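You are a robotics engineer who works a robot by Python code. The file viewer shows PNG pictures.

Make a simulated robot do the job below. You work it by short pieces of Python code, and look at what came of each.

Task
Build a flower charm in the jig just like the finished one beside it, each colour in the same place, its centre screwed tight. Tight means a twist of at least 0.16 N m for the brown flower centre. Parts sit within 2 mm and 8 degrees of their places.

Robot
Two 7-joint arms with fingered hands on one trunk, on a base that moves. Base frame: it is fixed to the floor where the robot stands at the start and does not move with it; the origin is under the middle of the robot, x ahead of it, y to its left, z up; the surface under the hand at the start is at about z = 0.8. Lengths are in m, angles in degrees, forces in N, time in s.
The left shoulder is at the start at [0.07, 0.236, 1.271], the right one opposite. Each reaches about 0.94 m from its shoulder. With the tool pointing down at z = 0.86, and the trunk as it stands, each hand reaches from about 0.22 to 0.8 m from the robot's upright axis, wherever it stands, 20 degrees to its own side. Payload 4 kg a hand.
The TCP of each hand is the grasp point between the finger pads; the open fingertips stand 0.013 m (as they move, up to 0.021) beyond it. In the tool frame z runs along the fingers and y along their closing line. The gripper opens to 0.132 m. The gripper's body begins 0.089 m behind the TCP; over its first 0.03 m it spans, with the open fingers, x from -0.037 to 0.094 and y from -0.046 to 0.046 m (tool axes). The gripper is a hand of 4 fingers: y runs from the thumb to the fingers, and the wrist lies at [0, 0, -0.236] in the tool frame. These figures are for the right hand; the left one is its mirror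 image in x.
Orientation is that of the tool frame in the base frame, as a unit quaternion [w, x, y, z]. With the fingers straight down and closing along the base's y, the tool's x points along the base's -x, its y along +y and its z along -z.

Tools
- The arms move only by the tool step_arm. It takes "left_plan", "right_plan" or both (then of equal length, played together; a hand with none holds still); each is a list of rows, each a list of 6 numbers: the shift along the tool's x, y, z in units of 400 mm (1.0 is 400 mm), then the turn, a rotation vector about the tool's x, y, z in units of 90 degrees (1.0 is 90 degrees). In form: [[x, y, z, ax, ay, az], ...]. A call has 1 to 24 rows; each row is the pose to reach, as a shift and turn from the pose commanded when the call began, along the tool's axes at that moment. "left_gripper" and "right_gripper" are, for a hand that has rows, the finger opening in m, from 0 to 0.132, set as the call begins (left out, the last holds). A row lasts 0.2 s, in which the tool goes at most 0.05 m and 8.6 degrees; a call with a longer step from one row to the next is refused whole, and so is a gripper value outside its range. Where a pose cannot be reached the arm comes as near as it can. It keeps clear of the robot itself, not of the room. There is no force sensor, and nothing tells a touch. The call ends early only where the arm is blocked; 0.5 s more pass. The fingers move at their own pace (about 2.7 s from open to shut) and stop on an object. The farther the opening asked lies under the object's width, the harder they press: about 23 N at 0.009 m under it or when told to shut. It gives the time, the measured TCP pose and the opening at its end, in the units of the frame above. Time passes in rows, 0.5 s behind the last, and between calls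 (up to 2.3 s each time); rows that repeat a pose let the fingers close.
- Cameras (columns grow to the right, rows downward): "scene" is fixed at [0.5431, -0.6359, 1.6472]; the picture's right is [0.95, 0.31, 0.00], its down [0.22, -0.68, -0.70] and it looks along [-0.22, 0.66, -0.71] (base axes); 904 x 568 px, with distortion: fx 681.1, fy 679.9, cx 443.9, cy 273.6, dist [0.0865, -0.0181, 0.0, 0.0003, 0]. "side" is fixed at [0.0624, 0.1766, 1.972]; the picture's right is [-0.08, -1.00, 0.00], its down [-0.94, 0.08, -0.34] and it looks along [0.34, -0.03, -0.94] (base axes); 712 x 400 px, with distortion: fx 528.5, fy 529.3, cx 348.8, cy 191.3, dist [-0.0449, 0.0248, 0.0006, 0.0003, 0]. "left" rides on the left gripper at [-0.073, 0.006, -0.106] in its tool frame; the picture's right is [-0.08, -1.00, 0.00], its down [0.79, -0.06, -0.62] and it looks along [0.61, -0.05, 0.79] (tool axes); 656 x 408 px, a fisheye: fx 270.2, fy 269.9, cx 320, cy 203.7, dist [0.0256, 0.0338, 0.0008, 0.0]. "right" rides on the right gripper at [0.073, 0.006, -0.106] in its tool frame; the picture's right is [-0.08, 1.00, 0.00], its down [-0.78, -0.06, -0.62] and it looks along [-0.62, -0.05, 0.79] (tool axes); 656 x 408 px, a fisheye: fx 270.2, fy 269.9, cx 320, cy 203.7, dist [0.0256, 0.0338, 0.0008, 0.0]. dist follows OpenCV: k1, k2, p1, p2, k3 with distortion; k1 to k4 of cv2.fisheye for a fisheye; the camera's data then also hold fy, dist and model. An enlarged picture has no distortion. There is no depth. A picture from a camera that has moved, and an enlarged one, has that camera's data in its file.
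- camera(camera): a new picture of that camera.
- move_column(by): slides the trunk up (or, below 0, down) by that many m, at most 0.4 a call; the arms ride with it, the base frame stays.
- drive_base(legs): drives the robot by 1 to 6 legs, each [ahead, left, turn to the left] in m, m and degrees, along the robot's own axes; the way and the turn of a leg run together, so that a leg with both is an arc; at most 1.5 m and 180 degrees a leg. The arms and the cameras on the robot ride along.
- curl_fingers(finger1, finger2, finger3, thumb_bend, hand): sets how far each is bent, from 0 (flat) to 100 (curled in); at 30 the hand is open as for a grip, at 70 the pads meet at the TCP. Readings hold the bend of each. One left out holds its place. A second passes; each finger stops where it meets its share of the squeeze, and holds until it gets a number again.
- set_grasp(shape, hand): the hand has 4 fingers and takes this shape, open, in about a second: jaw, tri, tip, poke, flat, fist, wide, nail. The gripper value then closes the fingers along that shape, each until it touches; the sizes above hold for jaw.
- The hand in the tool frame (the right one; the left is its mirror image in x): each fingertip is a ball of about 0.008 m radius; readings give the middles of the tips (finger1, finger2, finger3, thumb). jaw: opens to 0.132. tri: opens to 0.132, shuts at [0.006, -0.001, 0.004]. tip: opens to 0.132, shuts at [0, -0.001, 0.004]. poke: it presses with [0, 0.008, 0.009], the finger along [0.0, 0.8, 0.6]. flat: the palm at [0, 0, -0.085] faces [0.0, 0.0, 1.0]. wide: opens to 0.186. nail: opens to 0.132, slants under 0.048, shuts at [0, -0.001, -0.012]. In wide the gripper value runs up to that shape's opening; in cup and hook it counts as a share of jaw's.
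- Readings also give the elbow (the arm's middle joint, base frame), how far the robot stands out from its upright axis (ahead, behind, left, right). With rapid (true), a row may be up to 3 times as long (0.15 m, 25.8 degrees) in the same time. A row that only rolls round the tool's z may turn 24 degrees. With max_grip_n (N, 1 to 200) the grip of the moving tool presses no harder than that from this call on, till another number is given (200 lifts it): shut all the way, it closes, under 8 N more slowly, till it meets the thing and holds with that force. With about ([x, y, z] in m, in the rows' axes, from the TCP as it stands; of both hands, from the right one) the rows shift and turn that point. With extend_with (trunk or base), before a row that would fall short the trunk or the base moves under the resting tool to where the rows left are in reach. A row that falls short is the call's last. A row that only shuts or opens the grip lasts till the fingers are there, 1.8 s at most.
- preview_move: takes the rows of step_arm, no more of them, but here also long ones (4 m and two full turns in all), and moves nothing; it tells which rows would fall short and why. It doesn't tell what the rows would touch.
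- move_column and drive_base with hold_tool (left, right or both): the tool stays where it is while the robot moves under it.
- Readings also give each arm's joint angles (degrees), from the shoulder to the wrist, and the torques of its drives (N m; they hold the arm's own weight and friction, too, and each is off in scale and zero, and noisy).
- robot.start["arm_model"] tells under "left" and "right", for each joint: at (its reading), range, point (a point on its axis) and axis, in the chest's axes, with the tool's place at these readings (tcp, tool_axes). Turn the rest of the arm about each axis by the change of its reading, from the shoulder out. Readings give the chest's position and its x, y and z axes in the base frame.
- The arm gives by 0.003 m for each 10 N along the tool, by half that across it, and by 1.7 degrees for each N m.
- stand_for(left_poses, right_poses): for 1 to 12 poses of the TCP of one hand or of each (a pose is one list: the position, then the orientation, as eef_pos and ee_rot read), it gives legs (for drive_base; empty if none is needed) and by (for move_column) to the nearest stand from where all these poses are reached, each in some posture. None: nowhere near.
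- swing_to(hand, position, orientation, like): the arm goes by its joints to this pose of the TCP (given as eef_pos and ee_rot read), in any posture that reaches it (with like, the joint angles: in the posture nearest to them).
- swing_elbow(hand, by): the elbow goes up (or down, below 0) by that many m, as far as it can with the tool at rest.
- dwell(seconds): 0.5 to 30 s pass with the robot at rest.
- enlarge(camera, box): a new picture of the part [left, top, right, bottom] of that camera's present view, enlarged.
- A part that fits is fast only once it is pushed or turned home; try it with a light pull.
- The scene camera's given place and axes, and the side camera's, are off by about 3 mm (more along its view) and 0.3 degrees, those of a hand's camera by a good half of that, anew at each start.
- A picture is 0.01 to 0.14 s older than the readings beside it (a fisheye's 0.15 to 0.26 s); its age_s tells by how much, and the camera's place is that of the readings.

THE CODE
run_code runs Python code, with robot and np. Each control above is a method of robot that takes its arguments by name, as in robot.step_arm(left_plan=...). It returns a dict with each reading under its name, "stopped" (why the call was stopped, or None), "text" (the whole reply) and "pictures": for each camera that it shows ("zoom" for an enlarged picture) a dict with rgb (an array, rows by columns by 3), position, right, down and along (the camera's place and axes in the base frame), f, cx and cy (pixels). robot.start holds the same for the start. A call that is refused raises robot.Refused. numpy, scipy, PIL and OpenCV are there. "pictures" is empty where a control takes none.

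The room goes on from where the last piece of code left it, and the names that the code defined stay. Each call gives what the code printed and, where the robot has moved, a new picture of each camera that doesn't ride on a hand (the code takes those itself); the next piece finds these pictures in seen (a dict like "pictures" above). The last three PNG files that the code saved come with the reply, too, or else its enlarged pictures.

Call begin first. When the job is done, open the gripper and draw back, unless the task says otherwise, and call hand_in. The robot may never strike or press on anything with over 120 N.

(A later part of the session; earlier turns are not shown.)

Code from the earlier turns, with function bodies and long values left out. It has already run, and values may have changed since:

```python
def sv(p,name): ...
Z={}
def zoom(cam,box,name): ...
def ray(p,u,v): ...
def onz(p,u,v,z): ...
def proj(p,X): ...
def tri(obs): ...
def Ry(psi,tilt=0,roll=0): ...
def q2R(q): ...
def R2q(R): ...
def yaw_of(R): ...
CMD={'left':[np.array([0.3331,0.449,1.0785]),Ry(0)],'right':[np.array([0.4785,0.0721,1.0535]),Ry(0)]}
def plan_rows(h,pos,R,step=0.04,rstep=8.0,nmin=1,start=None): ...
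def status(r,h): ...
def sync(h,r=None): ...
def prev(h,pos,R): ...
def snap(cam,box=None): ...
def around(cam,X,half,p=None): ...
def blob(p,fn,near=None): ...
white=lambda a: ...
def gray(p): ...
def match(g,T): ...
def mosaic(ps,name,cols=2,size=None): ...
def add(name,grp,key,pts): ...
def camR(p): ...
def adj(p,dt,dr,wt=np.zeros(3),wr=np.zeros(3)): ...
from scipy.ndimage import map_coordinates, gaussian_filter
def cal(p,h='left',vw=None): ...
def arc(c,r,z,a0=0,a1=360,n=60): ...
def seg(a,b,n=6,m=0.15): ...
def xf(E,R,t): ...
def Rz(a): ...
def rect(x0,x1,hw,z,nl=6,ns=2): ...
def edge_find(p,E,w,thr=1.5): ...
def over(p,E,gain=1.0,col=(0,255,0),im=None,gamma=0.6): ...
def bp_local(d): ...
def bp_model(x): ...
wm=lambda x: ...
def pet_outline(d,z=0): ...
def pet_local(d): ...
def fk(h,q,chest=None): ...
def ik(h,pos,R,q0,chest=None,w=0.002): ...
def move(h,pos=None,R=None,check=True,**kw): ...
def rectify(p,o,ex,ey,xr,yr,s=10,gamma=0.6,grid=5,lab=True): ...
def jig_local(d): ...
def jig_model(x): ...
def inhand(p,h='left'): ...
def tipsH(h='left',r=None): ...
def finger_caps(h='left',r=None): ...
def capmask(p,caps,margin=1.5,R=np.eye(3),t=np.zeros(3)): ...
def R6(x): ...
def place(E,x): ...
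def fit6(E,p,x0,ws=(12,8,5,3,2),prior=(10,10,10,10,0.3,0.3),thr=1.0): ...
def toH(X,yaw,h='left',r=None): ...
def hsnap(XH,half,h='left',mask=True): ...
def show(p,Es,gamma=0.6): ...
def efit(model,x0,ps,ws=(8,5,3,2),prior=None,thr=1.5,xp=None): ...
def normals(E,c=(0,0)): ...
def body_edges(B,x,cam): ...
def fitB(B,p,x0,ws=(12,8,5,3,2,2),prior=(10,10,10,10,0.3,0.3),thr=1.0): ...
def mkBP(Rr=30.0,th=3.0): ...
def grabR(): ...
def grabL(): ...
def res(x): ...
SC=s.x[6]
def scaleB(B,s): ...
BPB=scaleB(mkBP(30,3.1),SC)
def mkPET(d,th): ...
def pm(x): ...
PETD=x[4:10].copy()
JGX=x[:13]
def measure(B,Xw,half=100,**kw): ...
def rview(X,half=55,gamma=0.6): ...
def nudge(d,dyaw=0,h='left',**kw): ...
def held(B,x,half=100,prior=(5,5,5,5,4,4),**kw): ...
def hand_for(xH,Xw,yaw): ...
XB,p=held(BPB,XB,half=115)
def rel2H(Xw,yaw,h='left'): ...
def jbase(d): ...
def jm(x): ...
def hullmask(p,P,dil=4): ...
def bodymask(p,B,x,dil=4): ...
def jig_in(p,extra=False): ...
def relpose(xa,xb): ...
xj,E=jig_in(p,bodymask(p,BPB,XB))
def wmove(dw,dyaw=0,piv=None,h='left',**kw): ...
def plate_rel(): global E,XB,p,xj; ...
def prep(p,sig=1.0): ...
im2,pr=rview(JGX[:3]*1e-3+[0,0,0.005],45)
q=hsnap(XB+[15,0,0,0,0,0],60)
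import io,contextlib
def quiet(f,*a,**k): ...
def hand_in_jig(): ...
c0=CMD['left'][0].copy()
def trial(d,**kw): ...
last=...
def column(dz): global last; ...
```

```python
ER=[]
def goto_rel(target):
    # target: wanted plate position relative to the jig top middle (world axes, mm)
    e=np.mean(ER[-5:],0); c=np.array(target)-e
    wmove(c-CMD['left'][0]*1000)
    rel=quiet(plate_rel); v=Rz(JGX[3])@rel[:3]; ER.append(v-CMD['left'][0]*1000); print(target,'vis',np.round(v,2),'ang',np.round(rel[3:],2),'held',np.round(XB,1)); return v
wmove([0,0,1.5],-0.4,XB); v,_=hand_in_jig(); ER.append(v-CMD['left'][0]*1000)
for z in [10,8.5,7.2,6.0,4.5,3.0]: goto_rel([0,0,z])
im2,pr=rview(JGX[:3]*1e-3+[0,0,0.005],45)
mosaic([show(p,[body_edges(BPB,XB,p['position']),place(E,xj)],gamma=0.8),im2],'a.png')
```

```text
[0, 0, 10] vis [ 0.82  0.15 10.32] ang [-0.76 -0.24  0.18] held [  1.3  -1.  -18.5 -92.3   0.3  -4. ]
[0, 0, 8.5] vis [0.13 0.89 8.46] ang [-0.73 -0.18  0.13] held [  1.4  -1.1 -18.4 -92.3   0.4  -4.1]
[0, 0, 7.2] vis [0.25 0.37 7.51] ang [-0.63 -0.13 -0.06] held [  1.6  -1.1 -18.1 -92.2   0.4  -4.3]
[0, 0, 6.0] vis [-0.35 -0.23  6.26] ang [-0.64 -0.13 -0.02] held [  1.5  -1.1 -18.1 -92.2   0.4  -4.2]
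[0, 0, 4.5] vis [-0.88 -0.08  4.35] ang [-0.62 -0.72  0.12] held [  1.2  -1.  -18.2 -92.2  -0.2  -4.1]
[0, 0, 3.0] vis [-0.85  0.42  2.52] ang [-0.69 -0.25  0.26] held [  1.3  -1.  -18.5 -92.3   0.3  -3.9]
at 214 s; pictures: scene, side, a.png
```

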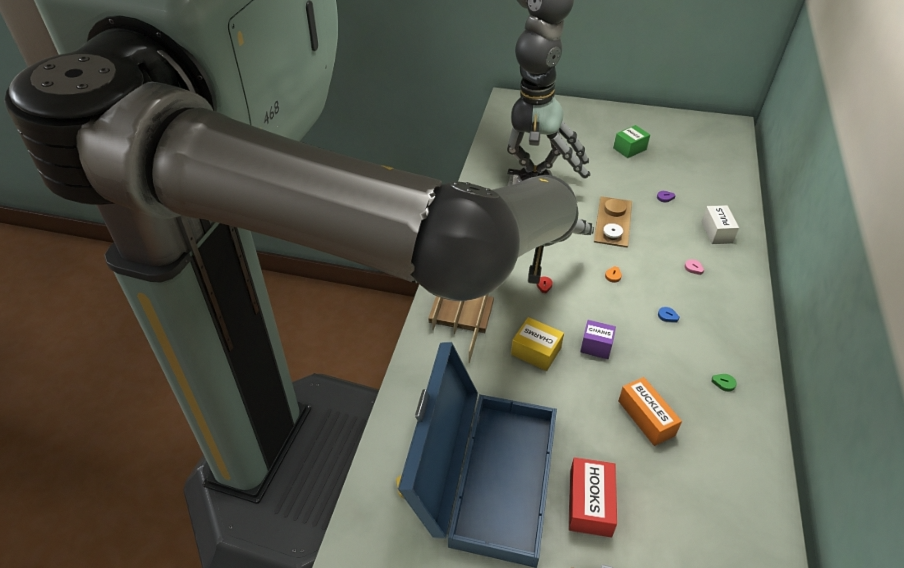

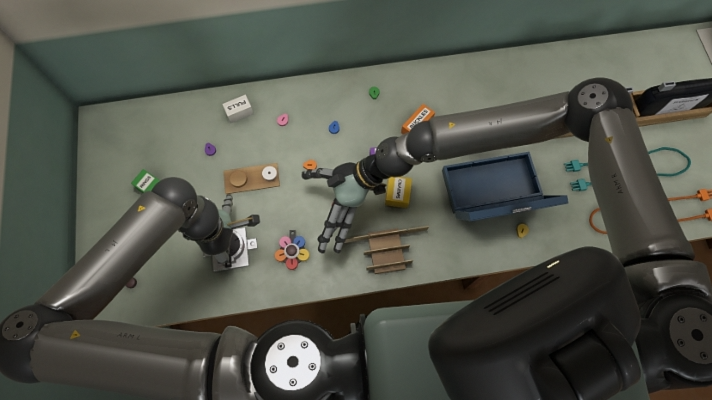

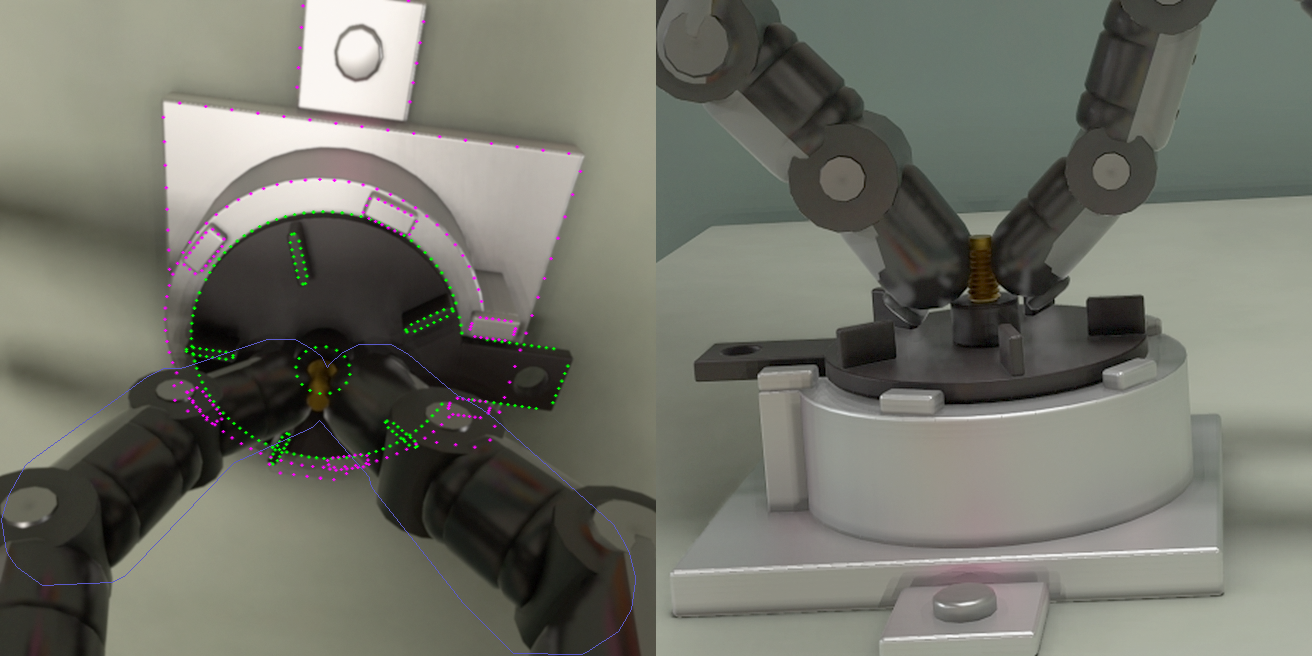

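```python
wmove([0.4,0,-1.0]); rel=plate_rel()
im1,pr=rview(JGX[:3]*1e-3+[0,0,0.005],45)
move('left',grip=0.013,hold=8); print(tipsH())
rel=plate_rel()
wmove([0,0,25],step=0.005)
move('left',[0.3723,0.4223,0.885],Ry(274.3),grip=0.10,hold=10)
x0=rel2H(JGX[:3]+[0,0,3],JGX[3]); p=hsnap(x0,100); XB,info=fitB(BPB,p,x0,prior=(3,3,3,3,2,2)); print(XB,info); xj,E=jig_in(p,bodymask(p,BPB,XB)); print(relpose(XB,xj))
im2,pr=rview(JGX[:3]*1e-3+[0,0,0.005],45)
mosaic([im1,im2,show(p,[body_edges(BPB,XB,p['position']),place(E,xj)],gamma=0.8),p],'a.png')
```

```text
held [  1.36  -0.93 -18.23 -92.06   0.4   -3.74] {'n': 143, 'inl': 112, 'med': 0.36, 'sd': array([0.14, 0.07, 0.29, 0.21, 0.34, 0.4 ])}
jig [  2.04  -0.51 -20.37 -91.59   0.47  -4.22] {'n': 144, 'inl': 103, 'med': 0.53, 'sd': array([0.1 , 0.08, 0.26, 0.14, 0.15, 0.16])}
rel [ 0.6  -0.65  2.11 -0.47 -0.1   0.48]
left t 217.2 pos [0.3721, 0.4245, 0.8531] yaw -84.2 err mm [-0.2  1.2  0.7] deg [ 0.1  0.2 -0. ] gap 0.0114 stop None q [75.4, 83.5, -99.4, 120.1, -66.6, -16.5, 129.4]
[[ 22.4 100.8   9.7]
 [ -0.   14.3  -5.5]
 [-22.9 101.3  11.3]
 [  0.2 -16.4  -3. ]]
held [  1.36  -0.83 -18.02 -92.08   0.44  -3.77] {'n': 144, 'inl': 110, 'med': 0.32, 'sd': array([0.14, 0.08, 0.29, 0.21, 0.34, 0.43])}
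jig [  1.89  -0.77 -20.16 -91.58   0.46  -4.23] {'n': 145, 'inl': 105, 'med': 0.51, 'sd': array([0.1 , 0.08, 0.26, 0.14, 0.15, 0.17])}
rel [ 0.23 -0.51  2.14 -0.5  -0.06  0.45]
left t 221.2 pos [0.372, 0.4215, 0.8862] yaw -85.7 err mm [-0.3 -0.8  1.2] deg [ 0.  -0.2 -0. ] gap 0.1001 stop None q [78.8, 82.4, -95.6, 119.9, -75.9, -9.9, 130.6]
[ -1.0106   0.9609 -51.3224 -90.5875  -0.4205  -0.1095] {'n': 205, 'inl': 155, 'med': 0.34, 'sd': array([0.14, 0.06, 0.31, 0.18, 0.37, 0.37])}
jig [ -0.52   1.18 -53.29 -90.17  -0.12  -0.02] {'n': 208, 'inl': 145, 'med': 0.65, 'sd': array([0.09, 0.08, 0.25, 0.12, 0.14, 0.15])}
[ 0.2256 -0.4934  1.9658 -0.4136 -0.304  -0.0928]
at 221 s; pictures: scene, side, a.png
```

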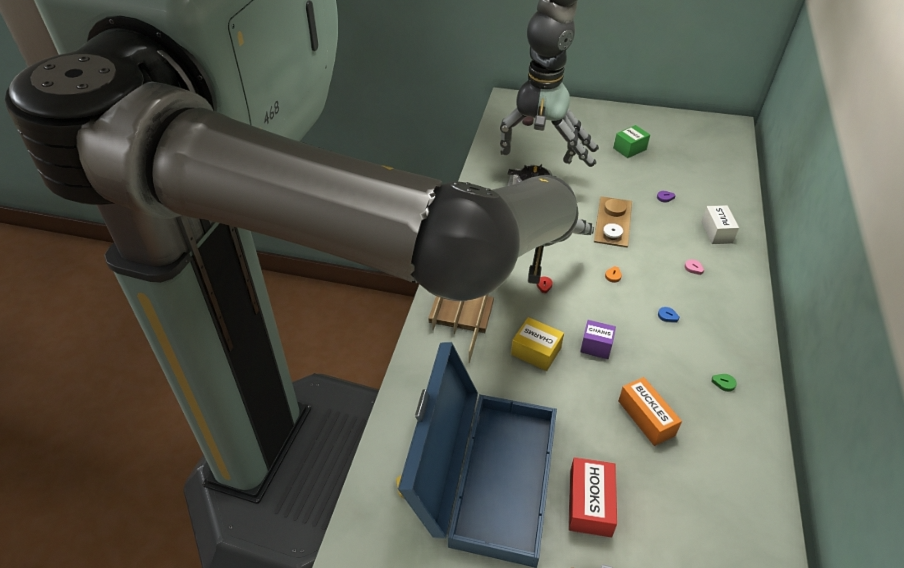

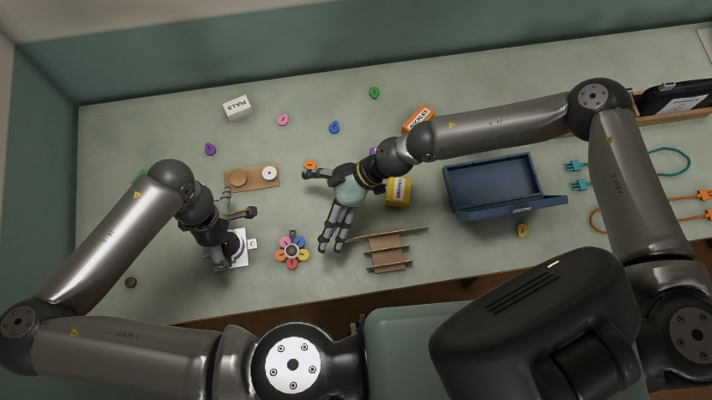

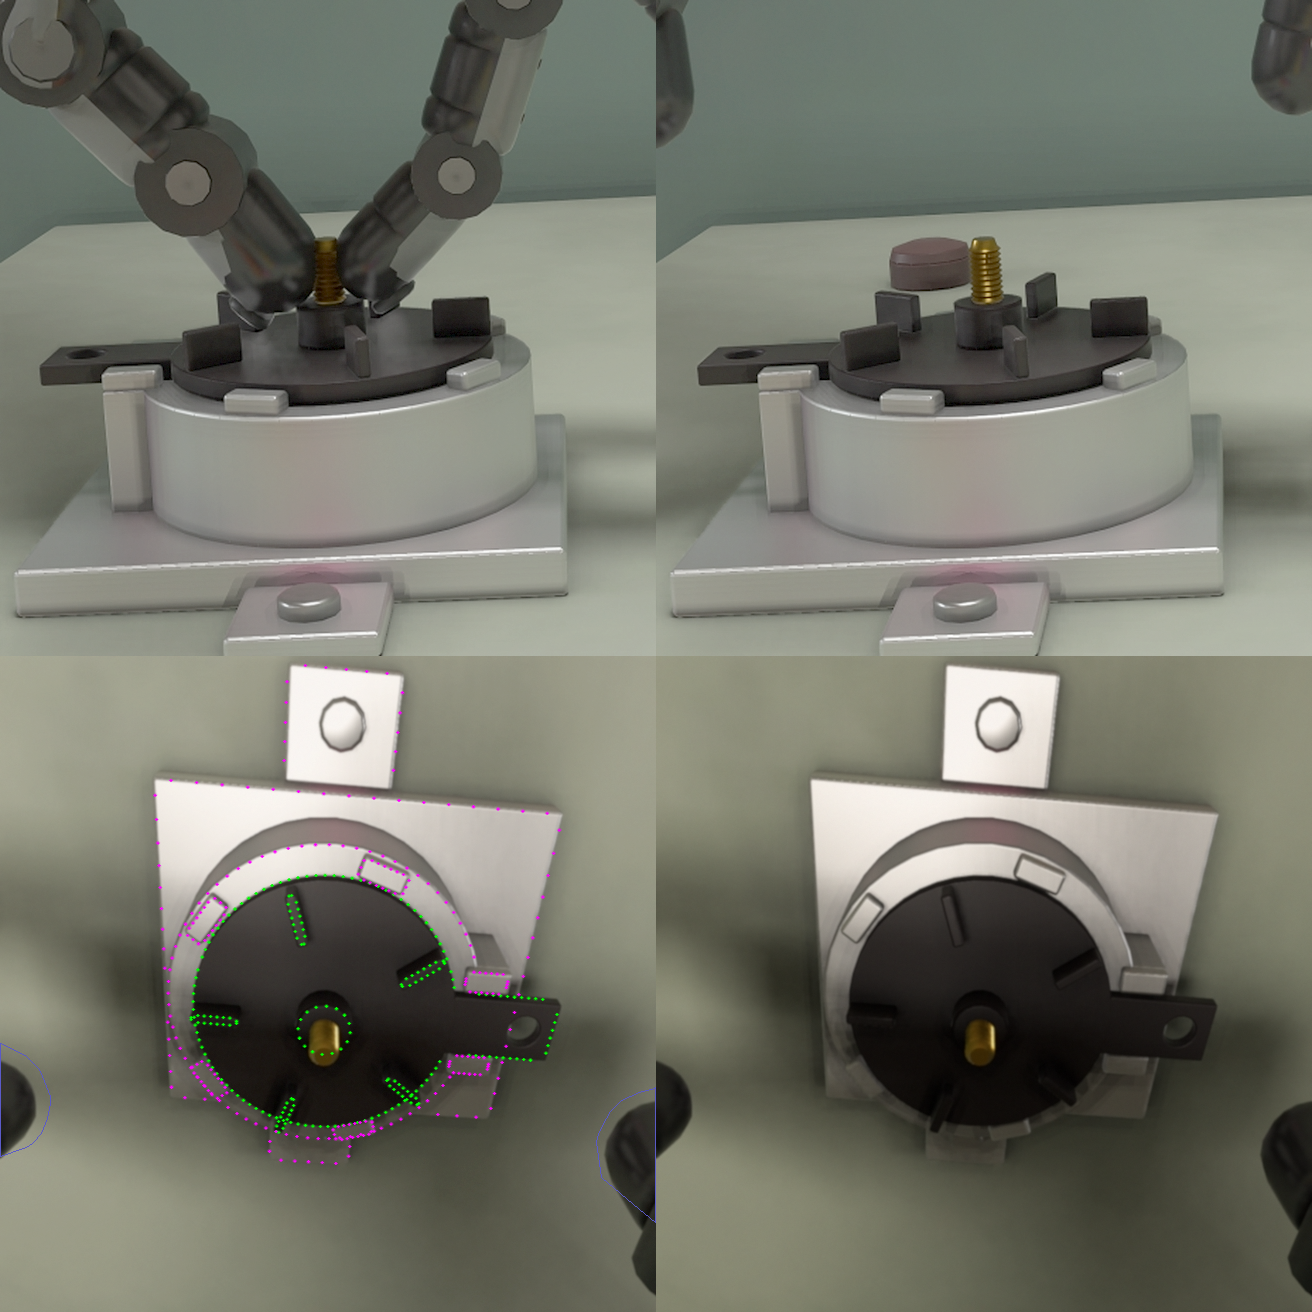

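```python
PLX=np.r_[JGX[:3]+Rz(JGX[3])@[0.2,0,3.0],JGX[3]-0.4]
move('right',[0.44,0.02,0.97],Ry(90,-45))
move('left',[0.3723,0.40,0.90],Ry(200),grip=0.13)
MV={}
for yw,pos in [(180,(0.385,0.28,0.89)),(90,(0.36,0.27,0.89))]:
    move('left',pos,Ry(yw),hold=3); f=snap('left'); MV[yw]=cal(around('left',[0.362,0.28,0.812],75,f))
mosaic([MV[180],MV[90]],'a.png')
zoom('side',[190,70,420,230],'b.png')
```

```text
right t 223.0 pos [0.4416, 0.0145, 0.9687] yaw 90.3 err mm [ 1.6 -5.5 -1.3] deg [-0.1 -0.1  0.2] gap 0.1321 stop None q [101.3, 40.2, -124.7, 119.5, -18.5, 6.3, -14.6]
left t 225.4 pos [0.3728, 0.3999, 0.9013] yaw -160.0 err mm [ 0.5 -0.1  1.3] deg [-0.   0.1  0. ] gap 0.1305 stop None q [80.4, 80.4, -95.1, 122.5, -78.4, -9.1, 61.2]
left t 226.9 pos [0.3862, 0.2796, 0.8912] yaw 180.0 err mm [ 1.2 -0.4  1.2] deg [0.1 0.  0. ] gap 0.1305 stop None q [90.7, 60.2, -109.7, 126.9, -74.3, -11.3, 65.0]
left t 230.2 pos [0.3606, 0.2691, 0.8893] yaw 89.8 err mm [ 0.6 -0.9 -0.7] deg [-0.1  0.2 -0.2] gap 0.1305 stop None q [88.9, 59.9, -111.5, 130.3, -73.0, -14.6, -21.7]
at 230 s; pictures: scene, side, a.png, b.png
```

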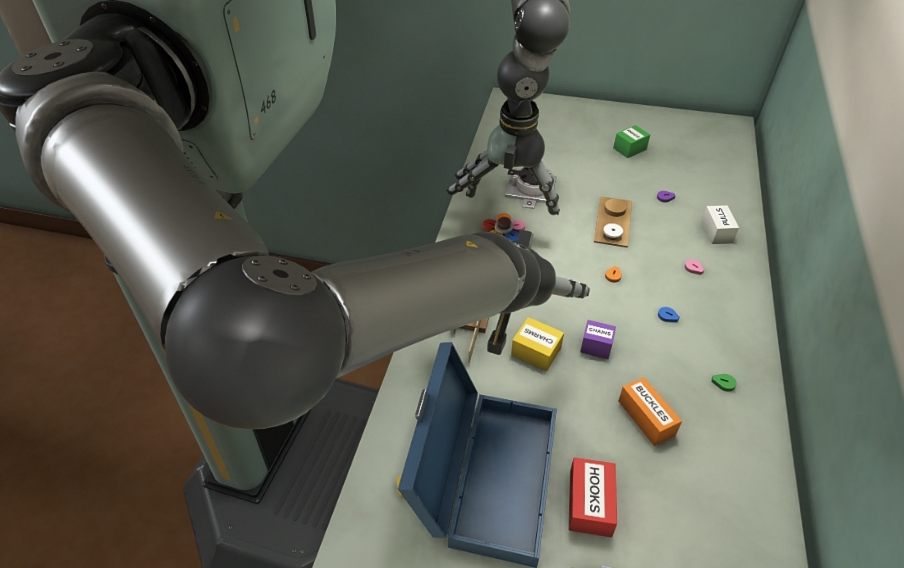

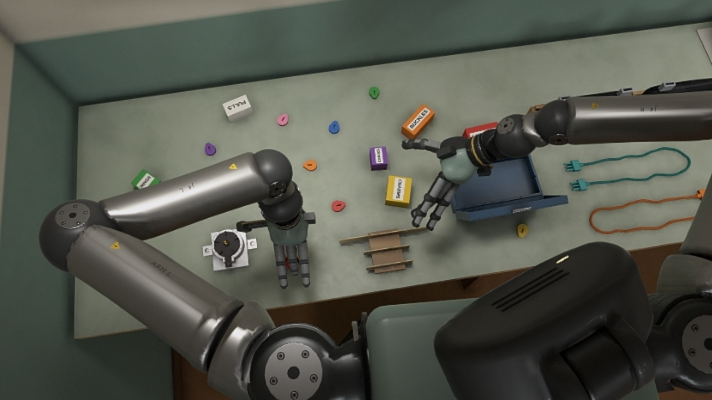

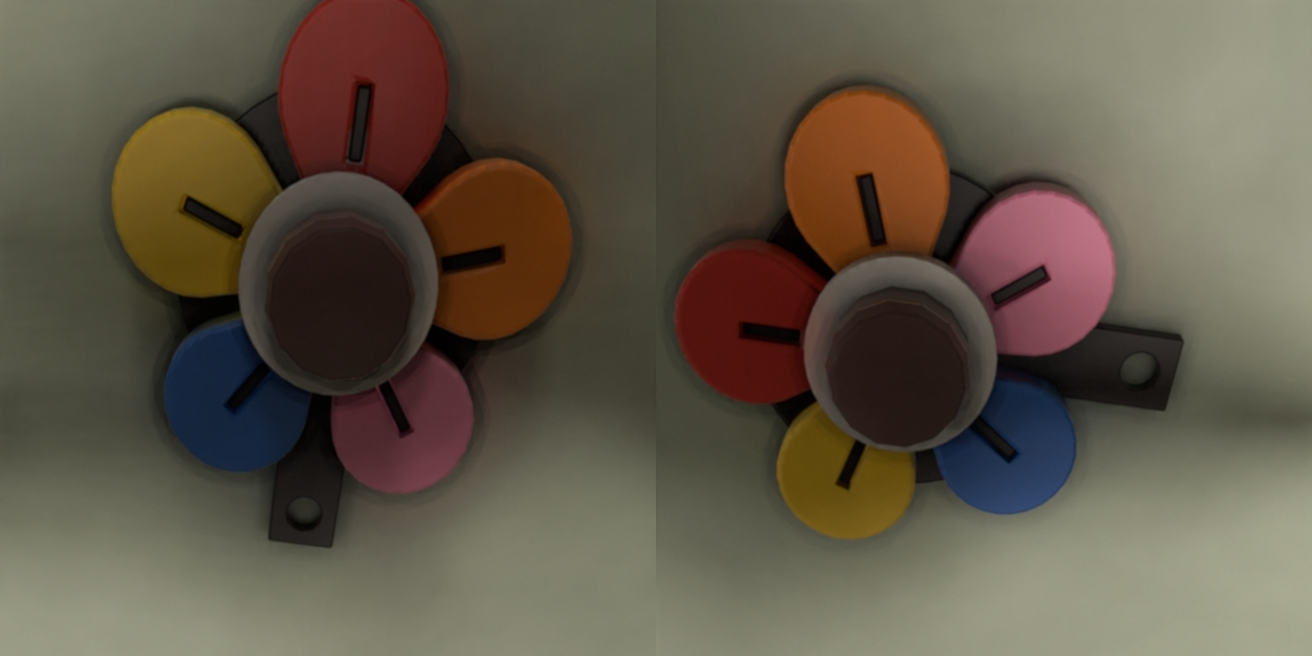

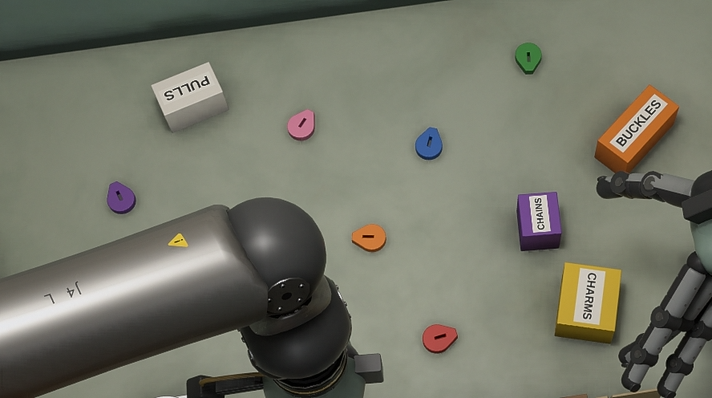

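```python
RS=24.5*SC
def model_edges(x,pose,cam,keep=None):
    d=x[:6]; th=x[6]; B=mkPET(d,th); out=[]
    for k in range(5):
        a=36+72*k; xx=np.r_[pose[:3]+Rz(pose[3]+a)@[RS,0,th],pose[3]+a,0,0]
        E=np.concatenate([b[0] for b in B]).copy()
        c=Rz(xx[3]).T@(cam*1000-xx[:3]); face=((c-B[0][0][:,:3])*B[0][1]).sum(1)>0
        if keep is not None: face=keep[k]
        else: FK.append(face)
        E[:len(face)][face,2]-=th; E=np.r_[E[:40],E[66:]]; out.append(place(E,xx))
    tab=np.r_[seg((40,6.79,0),(51.7,6.79,0),6),seg((40,-6.79,0),(51.7,-6.79,0),6),seg((51.7,-6.79,0),(51.7,6.79,0),6)]
    out.append(place(tab,np.r_[pose,0,0])); out.append(place(arc((0,0),17.08,x[7]),np.r_[pose,0,0]))
    return np.concatenate(out)
ps=[MV[180],MV[90]]
c=tri([(ps[0],304,511),(ps[1],1139-656,370)]); print(c)
sl=[tri([(ps[0],*a),(ps[1],b[0]-656,b[1])])[0]*1000 for a,b in [((472,259),(871,210)),((396,408),(1020,287))]]; print(sl)
ang=np.degrees(np.arctan2(*(sl[0]-sl[1])[1::-1]))-162; cen=sl[0]-Rz(ang+108)@[RS,0,7]; print(ang,cen)
pose=np.r_[cen,ang]; x0=np.r_[PETD,7.0,11.5,pose,np.zeros(8)]
KEEP=[]
for p_ in ps: FK=[]; model_edges(x0,pose,p_['position']); KEEP.append(FK)
mm=lambda x:[model_edges(x,x[8:12]+x[12+4*i:16+4*i],p_['position'],KEEP[i]) for i,p_ in enumerate(ps)]
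x,info=efit(mm,x0,ps,ws=(8,5,4,3,2,2),thr=1.0,prior=[1]*7+[2]+[5]*4+[0.6,0.6,0.6,0.2]*2); print(PETD); print(x,info); MDX=x
mosaic([over(p_,e) for p_,e in zip(ps,mm(x))],'a.png')
b=Z['b.png']
for n,(s_,t_) in dict(pink=((302,123),(311,111)),blue=((430,142),(433,128)),orange=((367,236),(353,236)),red=((440,336),(456,332))).items():
    A=onz(b,*s_,0.812)*1000; T=onz(b,*t_,0.812)*1000; print(n,A,np.degrees(np.arctan2(*(T-A)[1::-1])))
```

```text
(array([0.3928, 0.2783, 0.8086]), [0.23, 0.23])
[array([342.8923, 303.4978, 817.614 ]), array([368.2056, 293.6473, 817.6838])]
-3.2632032150496 [348.9394 280.5079 810.614 ]
[13.4594  3.3344 16.2584  3.8367  5.5477  1.4277]
[ 13.4252   3.173   16.2584   3.8367   5.3854   1.2935   6.8852  11.3915 348.9688 280.8093 807.0365  -3.7115   0.972    0.2979  -0.7324  -0.0193  -0.9716
  -0.2936   0.6809   0.0185] {'n': 806, 'inl': 664, 'med': 0.35, 'sd': array([0.04, 0.06, 1.  , 1.  , 0.06, 0.04])}
pink [684.5811 289.1499 812.    ] -36.70938720128521
blue [653.3766 163.8936 812.    ] -15.001010118365425
orange [557.8412 231.464  812.    ] 85.38290302829252
red [451.1034 168.9849 812.    ] -79.83051039180394
at 230 s; pictures: a.png
```

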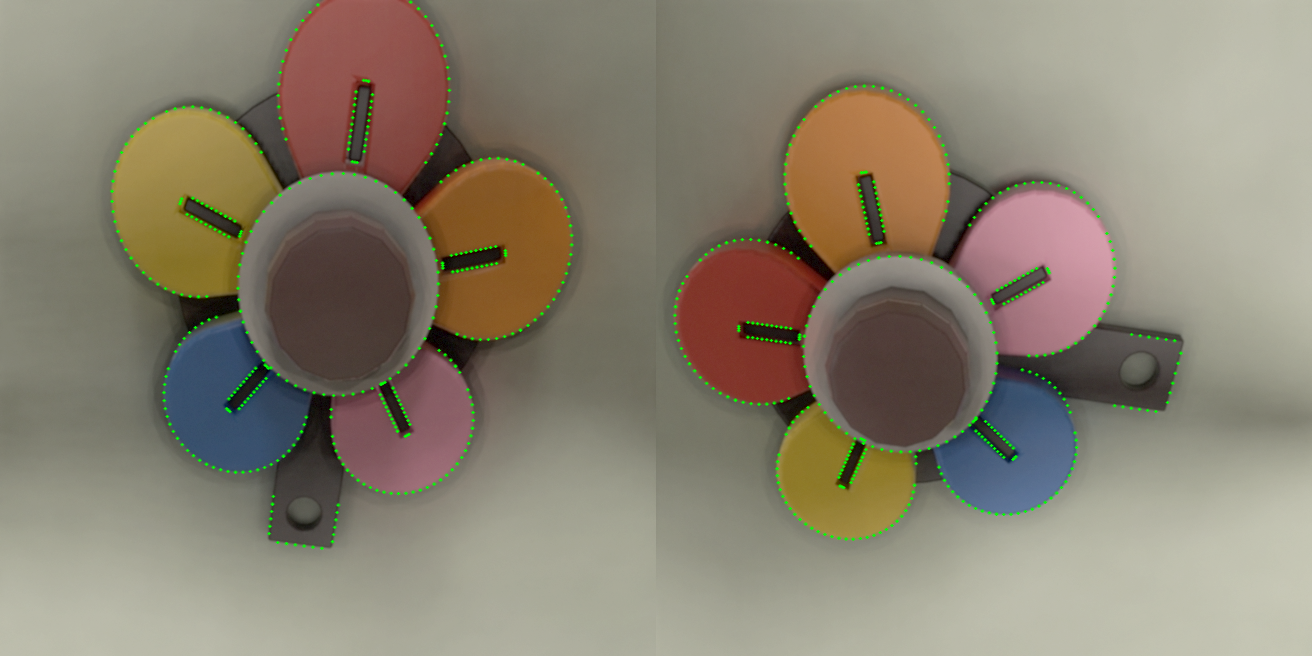

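```python
PETD=np.array([13.44,3.25,16.26,3.84,5.45,1.38]); PETT=6.9; PETB=mkPET(PETD,PETT)
OR=np.array([557.1,228.8,810,-96.4])
robot.set_grasp(shape='nail',hand='left')
def grasp_pose(P,inside,dz,x0=6.8):
    psi=P[3]+180 if inside else P[3]; xs=x0 if inside else -x0
    return (P[:3]-Rz(psi)@[xs,-1.3,dz])*1e-3,psi
pos,psi=grasp_pose(OR,True,-60); move('left',pos+[0,0,0.03],Ry(psi),grip=0.037); move('left',pos,hold=6)
move('right',[0.52,0.04,0.96],Ry(85,-42)); move('right',[0.525,0.05,0.905],Ry(85,-42))
pos,psi=grasp_pose(OR,True,-12); move('left',pos,hold=3)
x,p=measure(PETB,OR,half=60,ws=(20,12,8,5,3,2,2)); print(tipsH())
im,pr=rview(OR[:3]*1e-3+[0,0,0.01],50)
mosaic([show(p,[body_edges(PETB,x,p['position'])]),im],'a.png')
```

```text
left t 233.4 pos [0.5576, 0.2225, 0.9015] yaw 83.4 err mm [2.5 0.3 1.5] deg [-0.2  0.2 -0.2] gap 0.0421 stop None q [93.5, 35.7, -111.8, 90.3, -70.1, 2.6, -42.0]
left t 235.0 pos [0.5583, 0.2245, 0.8708] yaw 83.4 err mm [3.2 2.3 0.8] deg [-0.2  0.2 -0.2] gap 0.0364 stop None q [90.3, 34.9, -112.7, 88.0, -67.4, 1.0, -43.3]
right t 236.0 pos [0.5185, 0.0339, 0.9582] yaw 85.2 err mm [-1.5 -6.1 -1.8] deg [-0.   0.1  0.3] gap 0.1321 stop None q [98.4, 31.6, -123.1, 105.3, -19.3, 8.8, -10.5]
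right t 237.5 pos [0.5262, 0.0452, 0.9044] yaw 85.1 err mm [ 1.2 -4.8 -0.6] deg [0.1 0.1 0.1] gap 0.1321 stop None q [91.3, 27.7, -123.7, 98.2, -16.4, 8.0, -14.3]
left t 239.2 pos [0.5564, 0.2237, 0.8228] yaw 83.4 err mm [1.3 1.5 0.8] deg [-0.2  0.2 -0.2] gap 0.0364 stop None q [85.3, 33.2, -113.9, 83.9, -63.1, -1.3, -45.3]
H [   5.67   -0.19  -13.7  -179.81    0.08    0.04] {'n': 92, 'inl': 79, 'med': 0.37, 'sd': array([0.13, 0.04, 0.25, 0.38, 0.28, 0.27])} exp [   5.1   -0.1  -12.8 -180. ]
[[ 23.  103.6  11.9]
 [ -0.1  26.3  10.5]
 [-23.2  98.3   8.8]
 [  0.1 -27.5  10.9]]
at 239 s; pictures: scene, side, a.png
```

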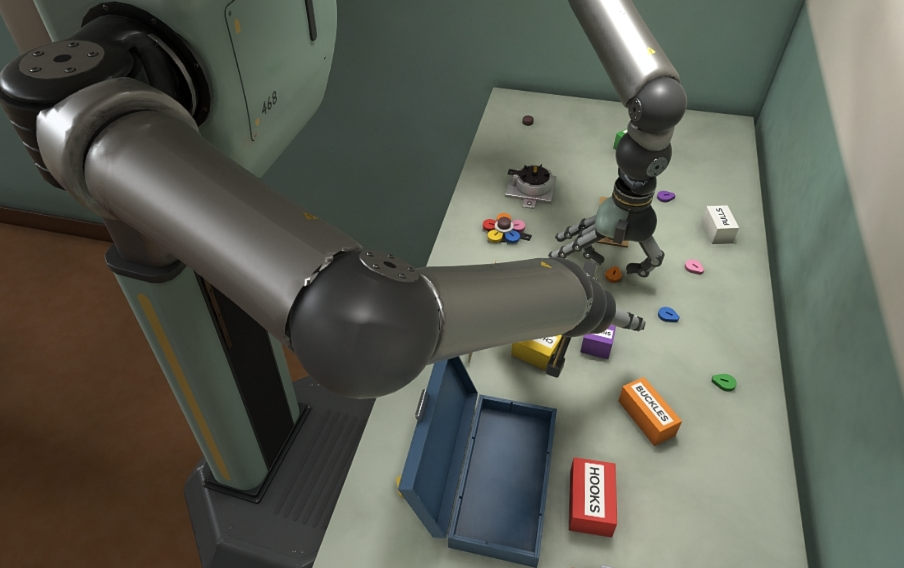

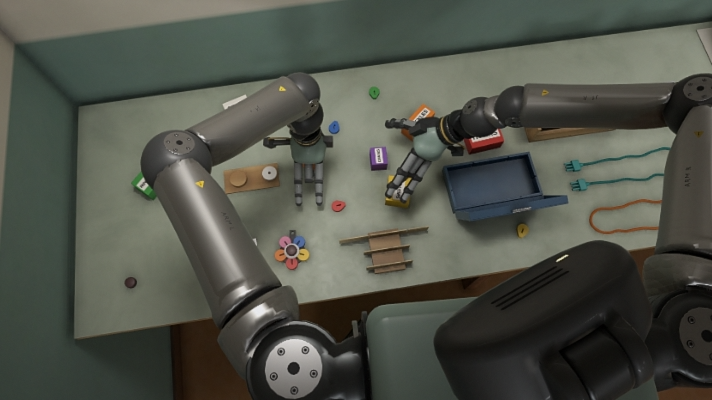

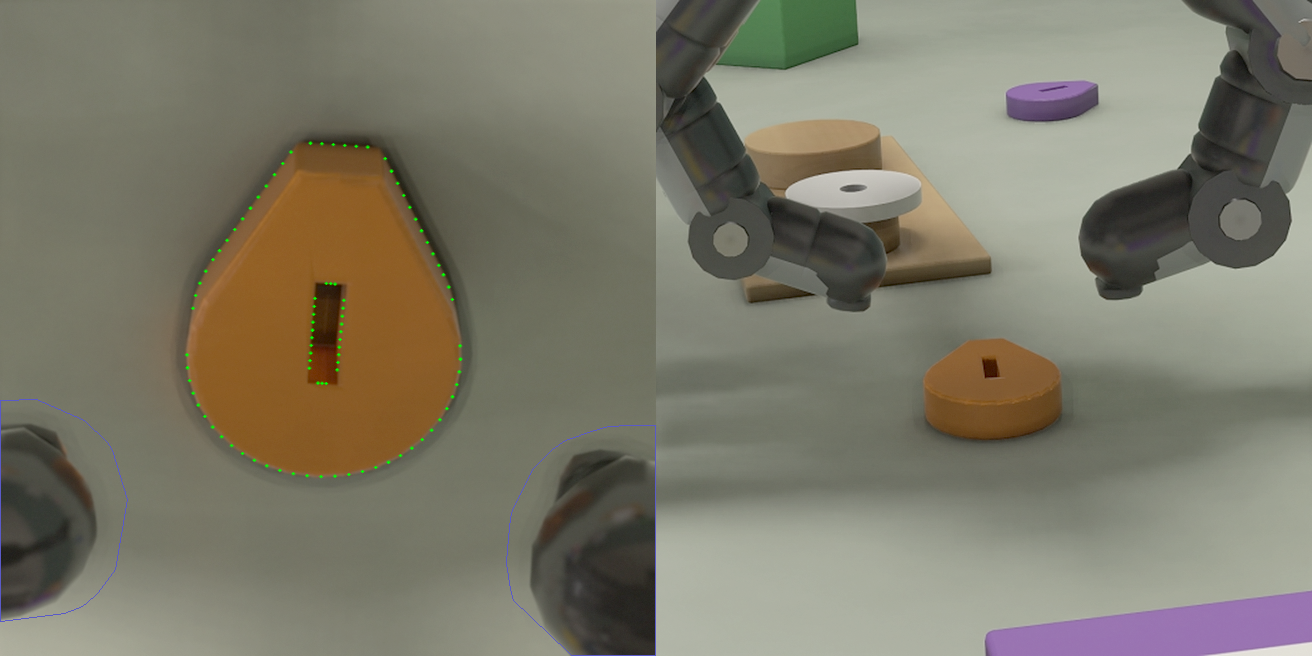

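```python
def pet_meas(x0,half=60,prior=(5,5,5,5,0.3,0.3),ws=(20,12,8,5,3,2,2),verbose=True):
    x0=np.r_[x0,np.zeros(6-len(x0))]; p=hsnap(x0,half); x,info=fitB(PETB,p,x0,ws=ws,prior=prior)
    if verbose: print('petal',np.round(x,2),info['n'],info['inl'],info['med'],info['sd'])
    return x,p
nudge([x[0]-6.8,x[1]+1.3,x[2]-4]); x,p=pet_meas([6.8,-1.3,4,180]); im0,pr=rview(OR[:3]*1e-3+[0,0,0.005],45); print(tipsH()[[1,3]])
nudge([0.6*(x[0]-6.8),0.6*(x[1]+1.3),x[2]-8]); x,p=pet_meas([6.8,-1.3,8,180]); im1,pr=rview(OR[:3]*1e-3+[0,0,0.005],45); print(tipsH()[[1,3]]); status(last,'left')
mosaic([im0,im1,show(p,[body_edges(PETB,x,p['position'])])],'a.png')
```

```text
petal [  8.78  -1.22   4.74 180.22   0.04   0.05] 92 77 0.27 [0.11 0.04 0.19 0.33 0.28 0.26]
[[ -0.1  26.3  10.5]
 [  0.1 -27.5  10.9]]
petal [  7.69  -1.28   8.65 180.17   0.04   0.04] 92 75 0.28 [0.11 0.04 0.19 0.32 0.27 0.26]
[[ -0.1  26.3  10.5]
 [  0.1 -27.5  10.9]]
left t 241.6 pos [0.5551, 0.2219, 0.7993] yaw 83.4 err mm [ 1.2 -0.5 -1.7] deg [-0.2  0.2 -0.2] gap 0.0364 stop None q [83.8, 31.6, -116.2, 81.7, -60.0, -1.2, -45.6]
at 242 s; pictures: scene, side, a.png
```

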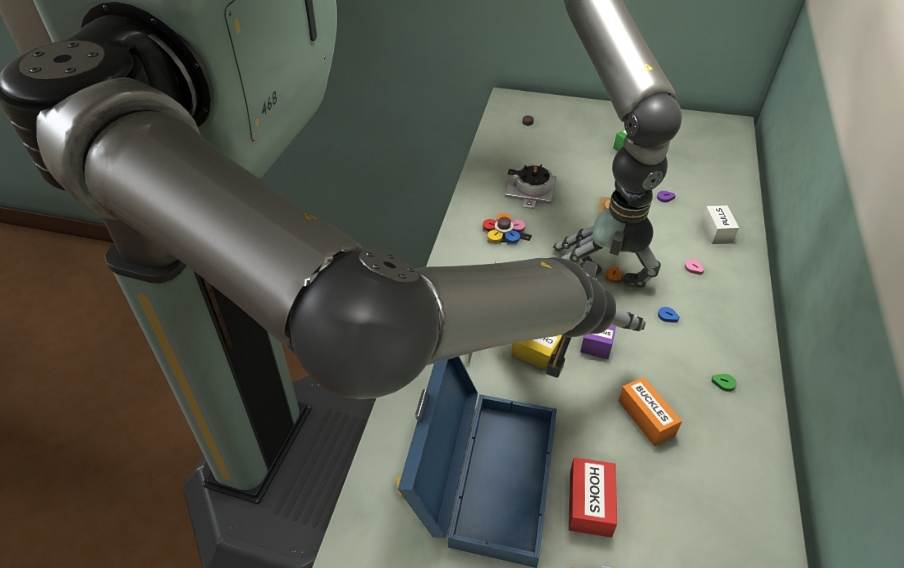

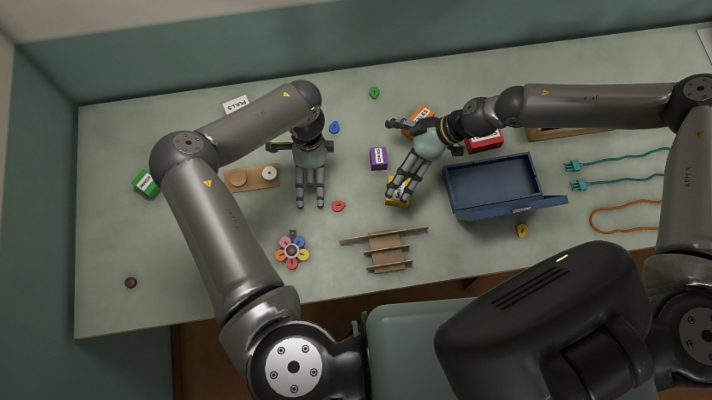

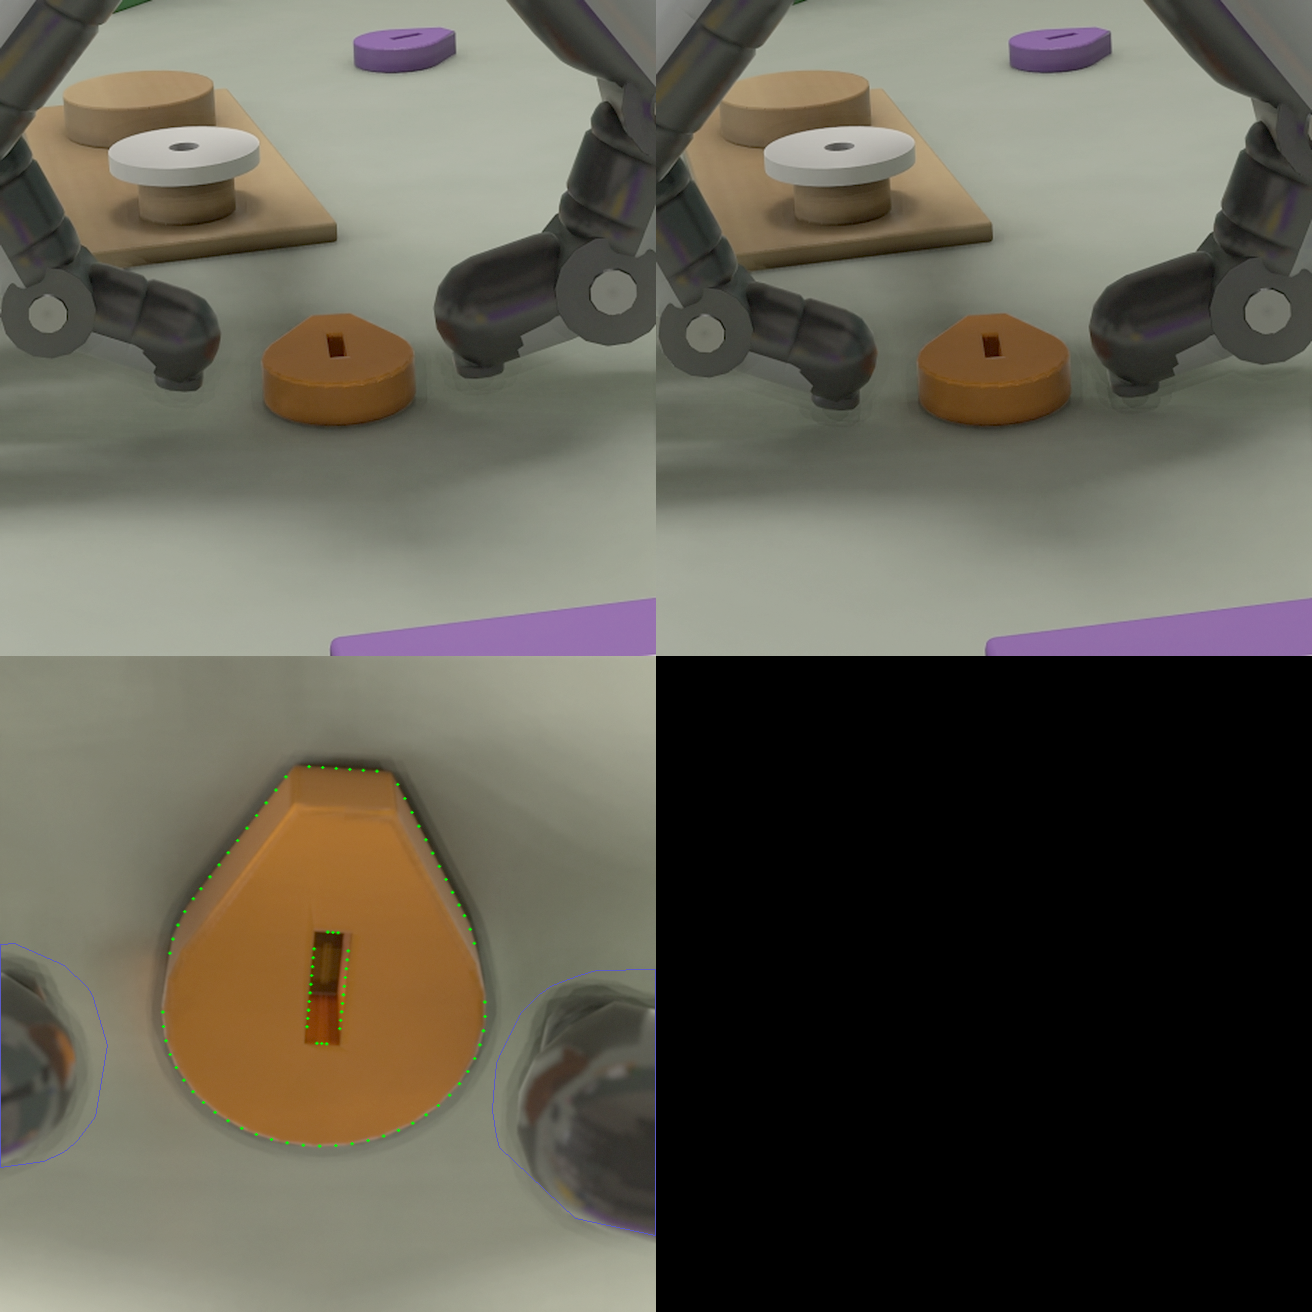

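```python
nudge([0.6,-0.8,-1.0]); x,p=pet_meas([6.8,-0.5,9.5,180]); print(tipsH()[[1,3]])
move('left',grip=0.0,max_grip_n=5,hold=12); print(tipsH())
x,p=pet_meas(x,prior=(5,5,5,5,4,4)); im0,pr=rview(OR[:3]*1e-3+[0,0,0.005],45); a=show(p,[body_edges(PETB,x,p['position'])])
nudge([0,0,12],step=0.003); x,p=pet_meas(x,prior=(5,5,5,5,6,6)); im1,pr=rview(OR[:3]*1e-3+[0,0,0.005],45); print(tipsH()); status(last,'left')
mosaic([a,im0,show(p,[body_edges(PETB,x,p['position'])]),im1],'a.png')
```

```text
petal [  7.39  -0.24  10.49 180.18   0.03   0.05] 92 73 0.32 [0.11 0.04 0.19 0.32 0.27 0.26]
[[ -0.1  26.3  10.5]
 [  0.1 -27.5  10.9]]
left t 246.1 pos [0.5552, 0.2215, 0.8015] yaw 83.5 err mm [ 0.4 -1.4  1.5] deg [ 0.   0.6 -0.1] gap 0.0195 stop None q [83.8, 31.2, -116.2, 80.8, -60.4, -0.4, -45.9]
[[ 23.6  94.4   5.2]
 [ -0.   15.6  11.1]
 [-22.8  94.7   5. ]
 [  0.8 -21.4  13.1]]
petal [  8.66  -1.46   9.8  183.09  -2.93   1.52] 74 65 0.15 [0.14 0.05 0.28 0.36 0.61 0.49]
petal [  8.6   -1.65   9.3  183.48  -4.28   2.48] 74 60 0.35 [0.15 0.05 0.31 0.39 0.73 0.52]
[[ 22.8  92.3   3.4]
 [ -0.   15.6  11.1]
 [-22.8  89.9   2.4]
 [  0.8 -21.4  13.1]]
left t 247.6 pos [0.5552, 0.2238, 0.8108] yaw 83.7 err mm [ 0.4  0.9 -1.2] deg [-0.2  0.   0.1] gap 0.0194 stop None q [84.8, 32.4, -115.7, 83.0, -61.1, -1.1, -45.1]
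at 248 s; pictures: scene, side, a.png
```

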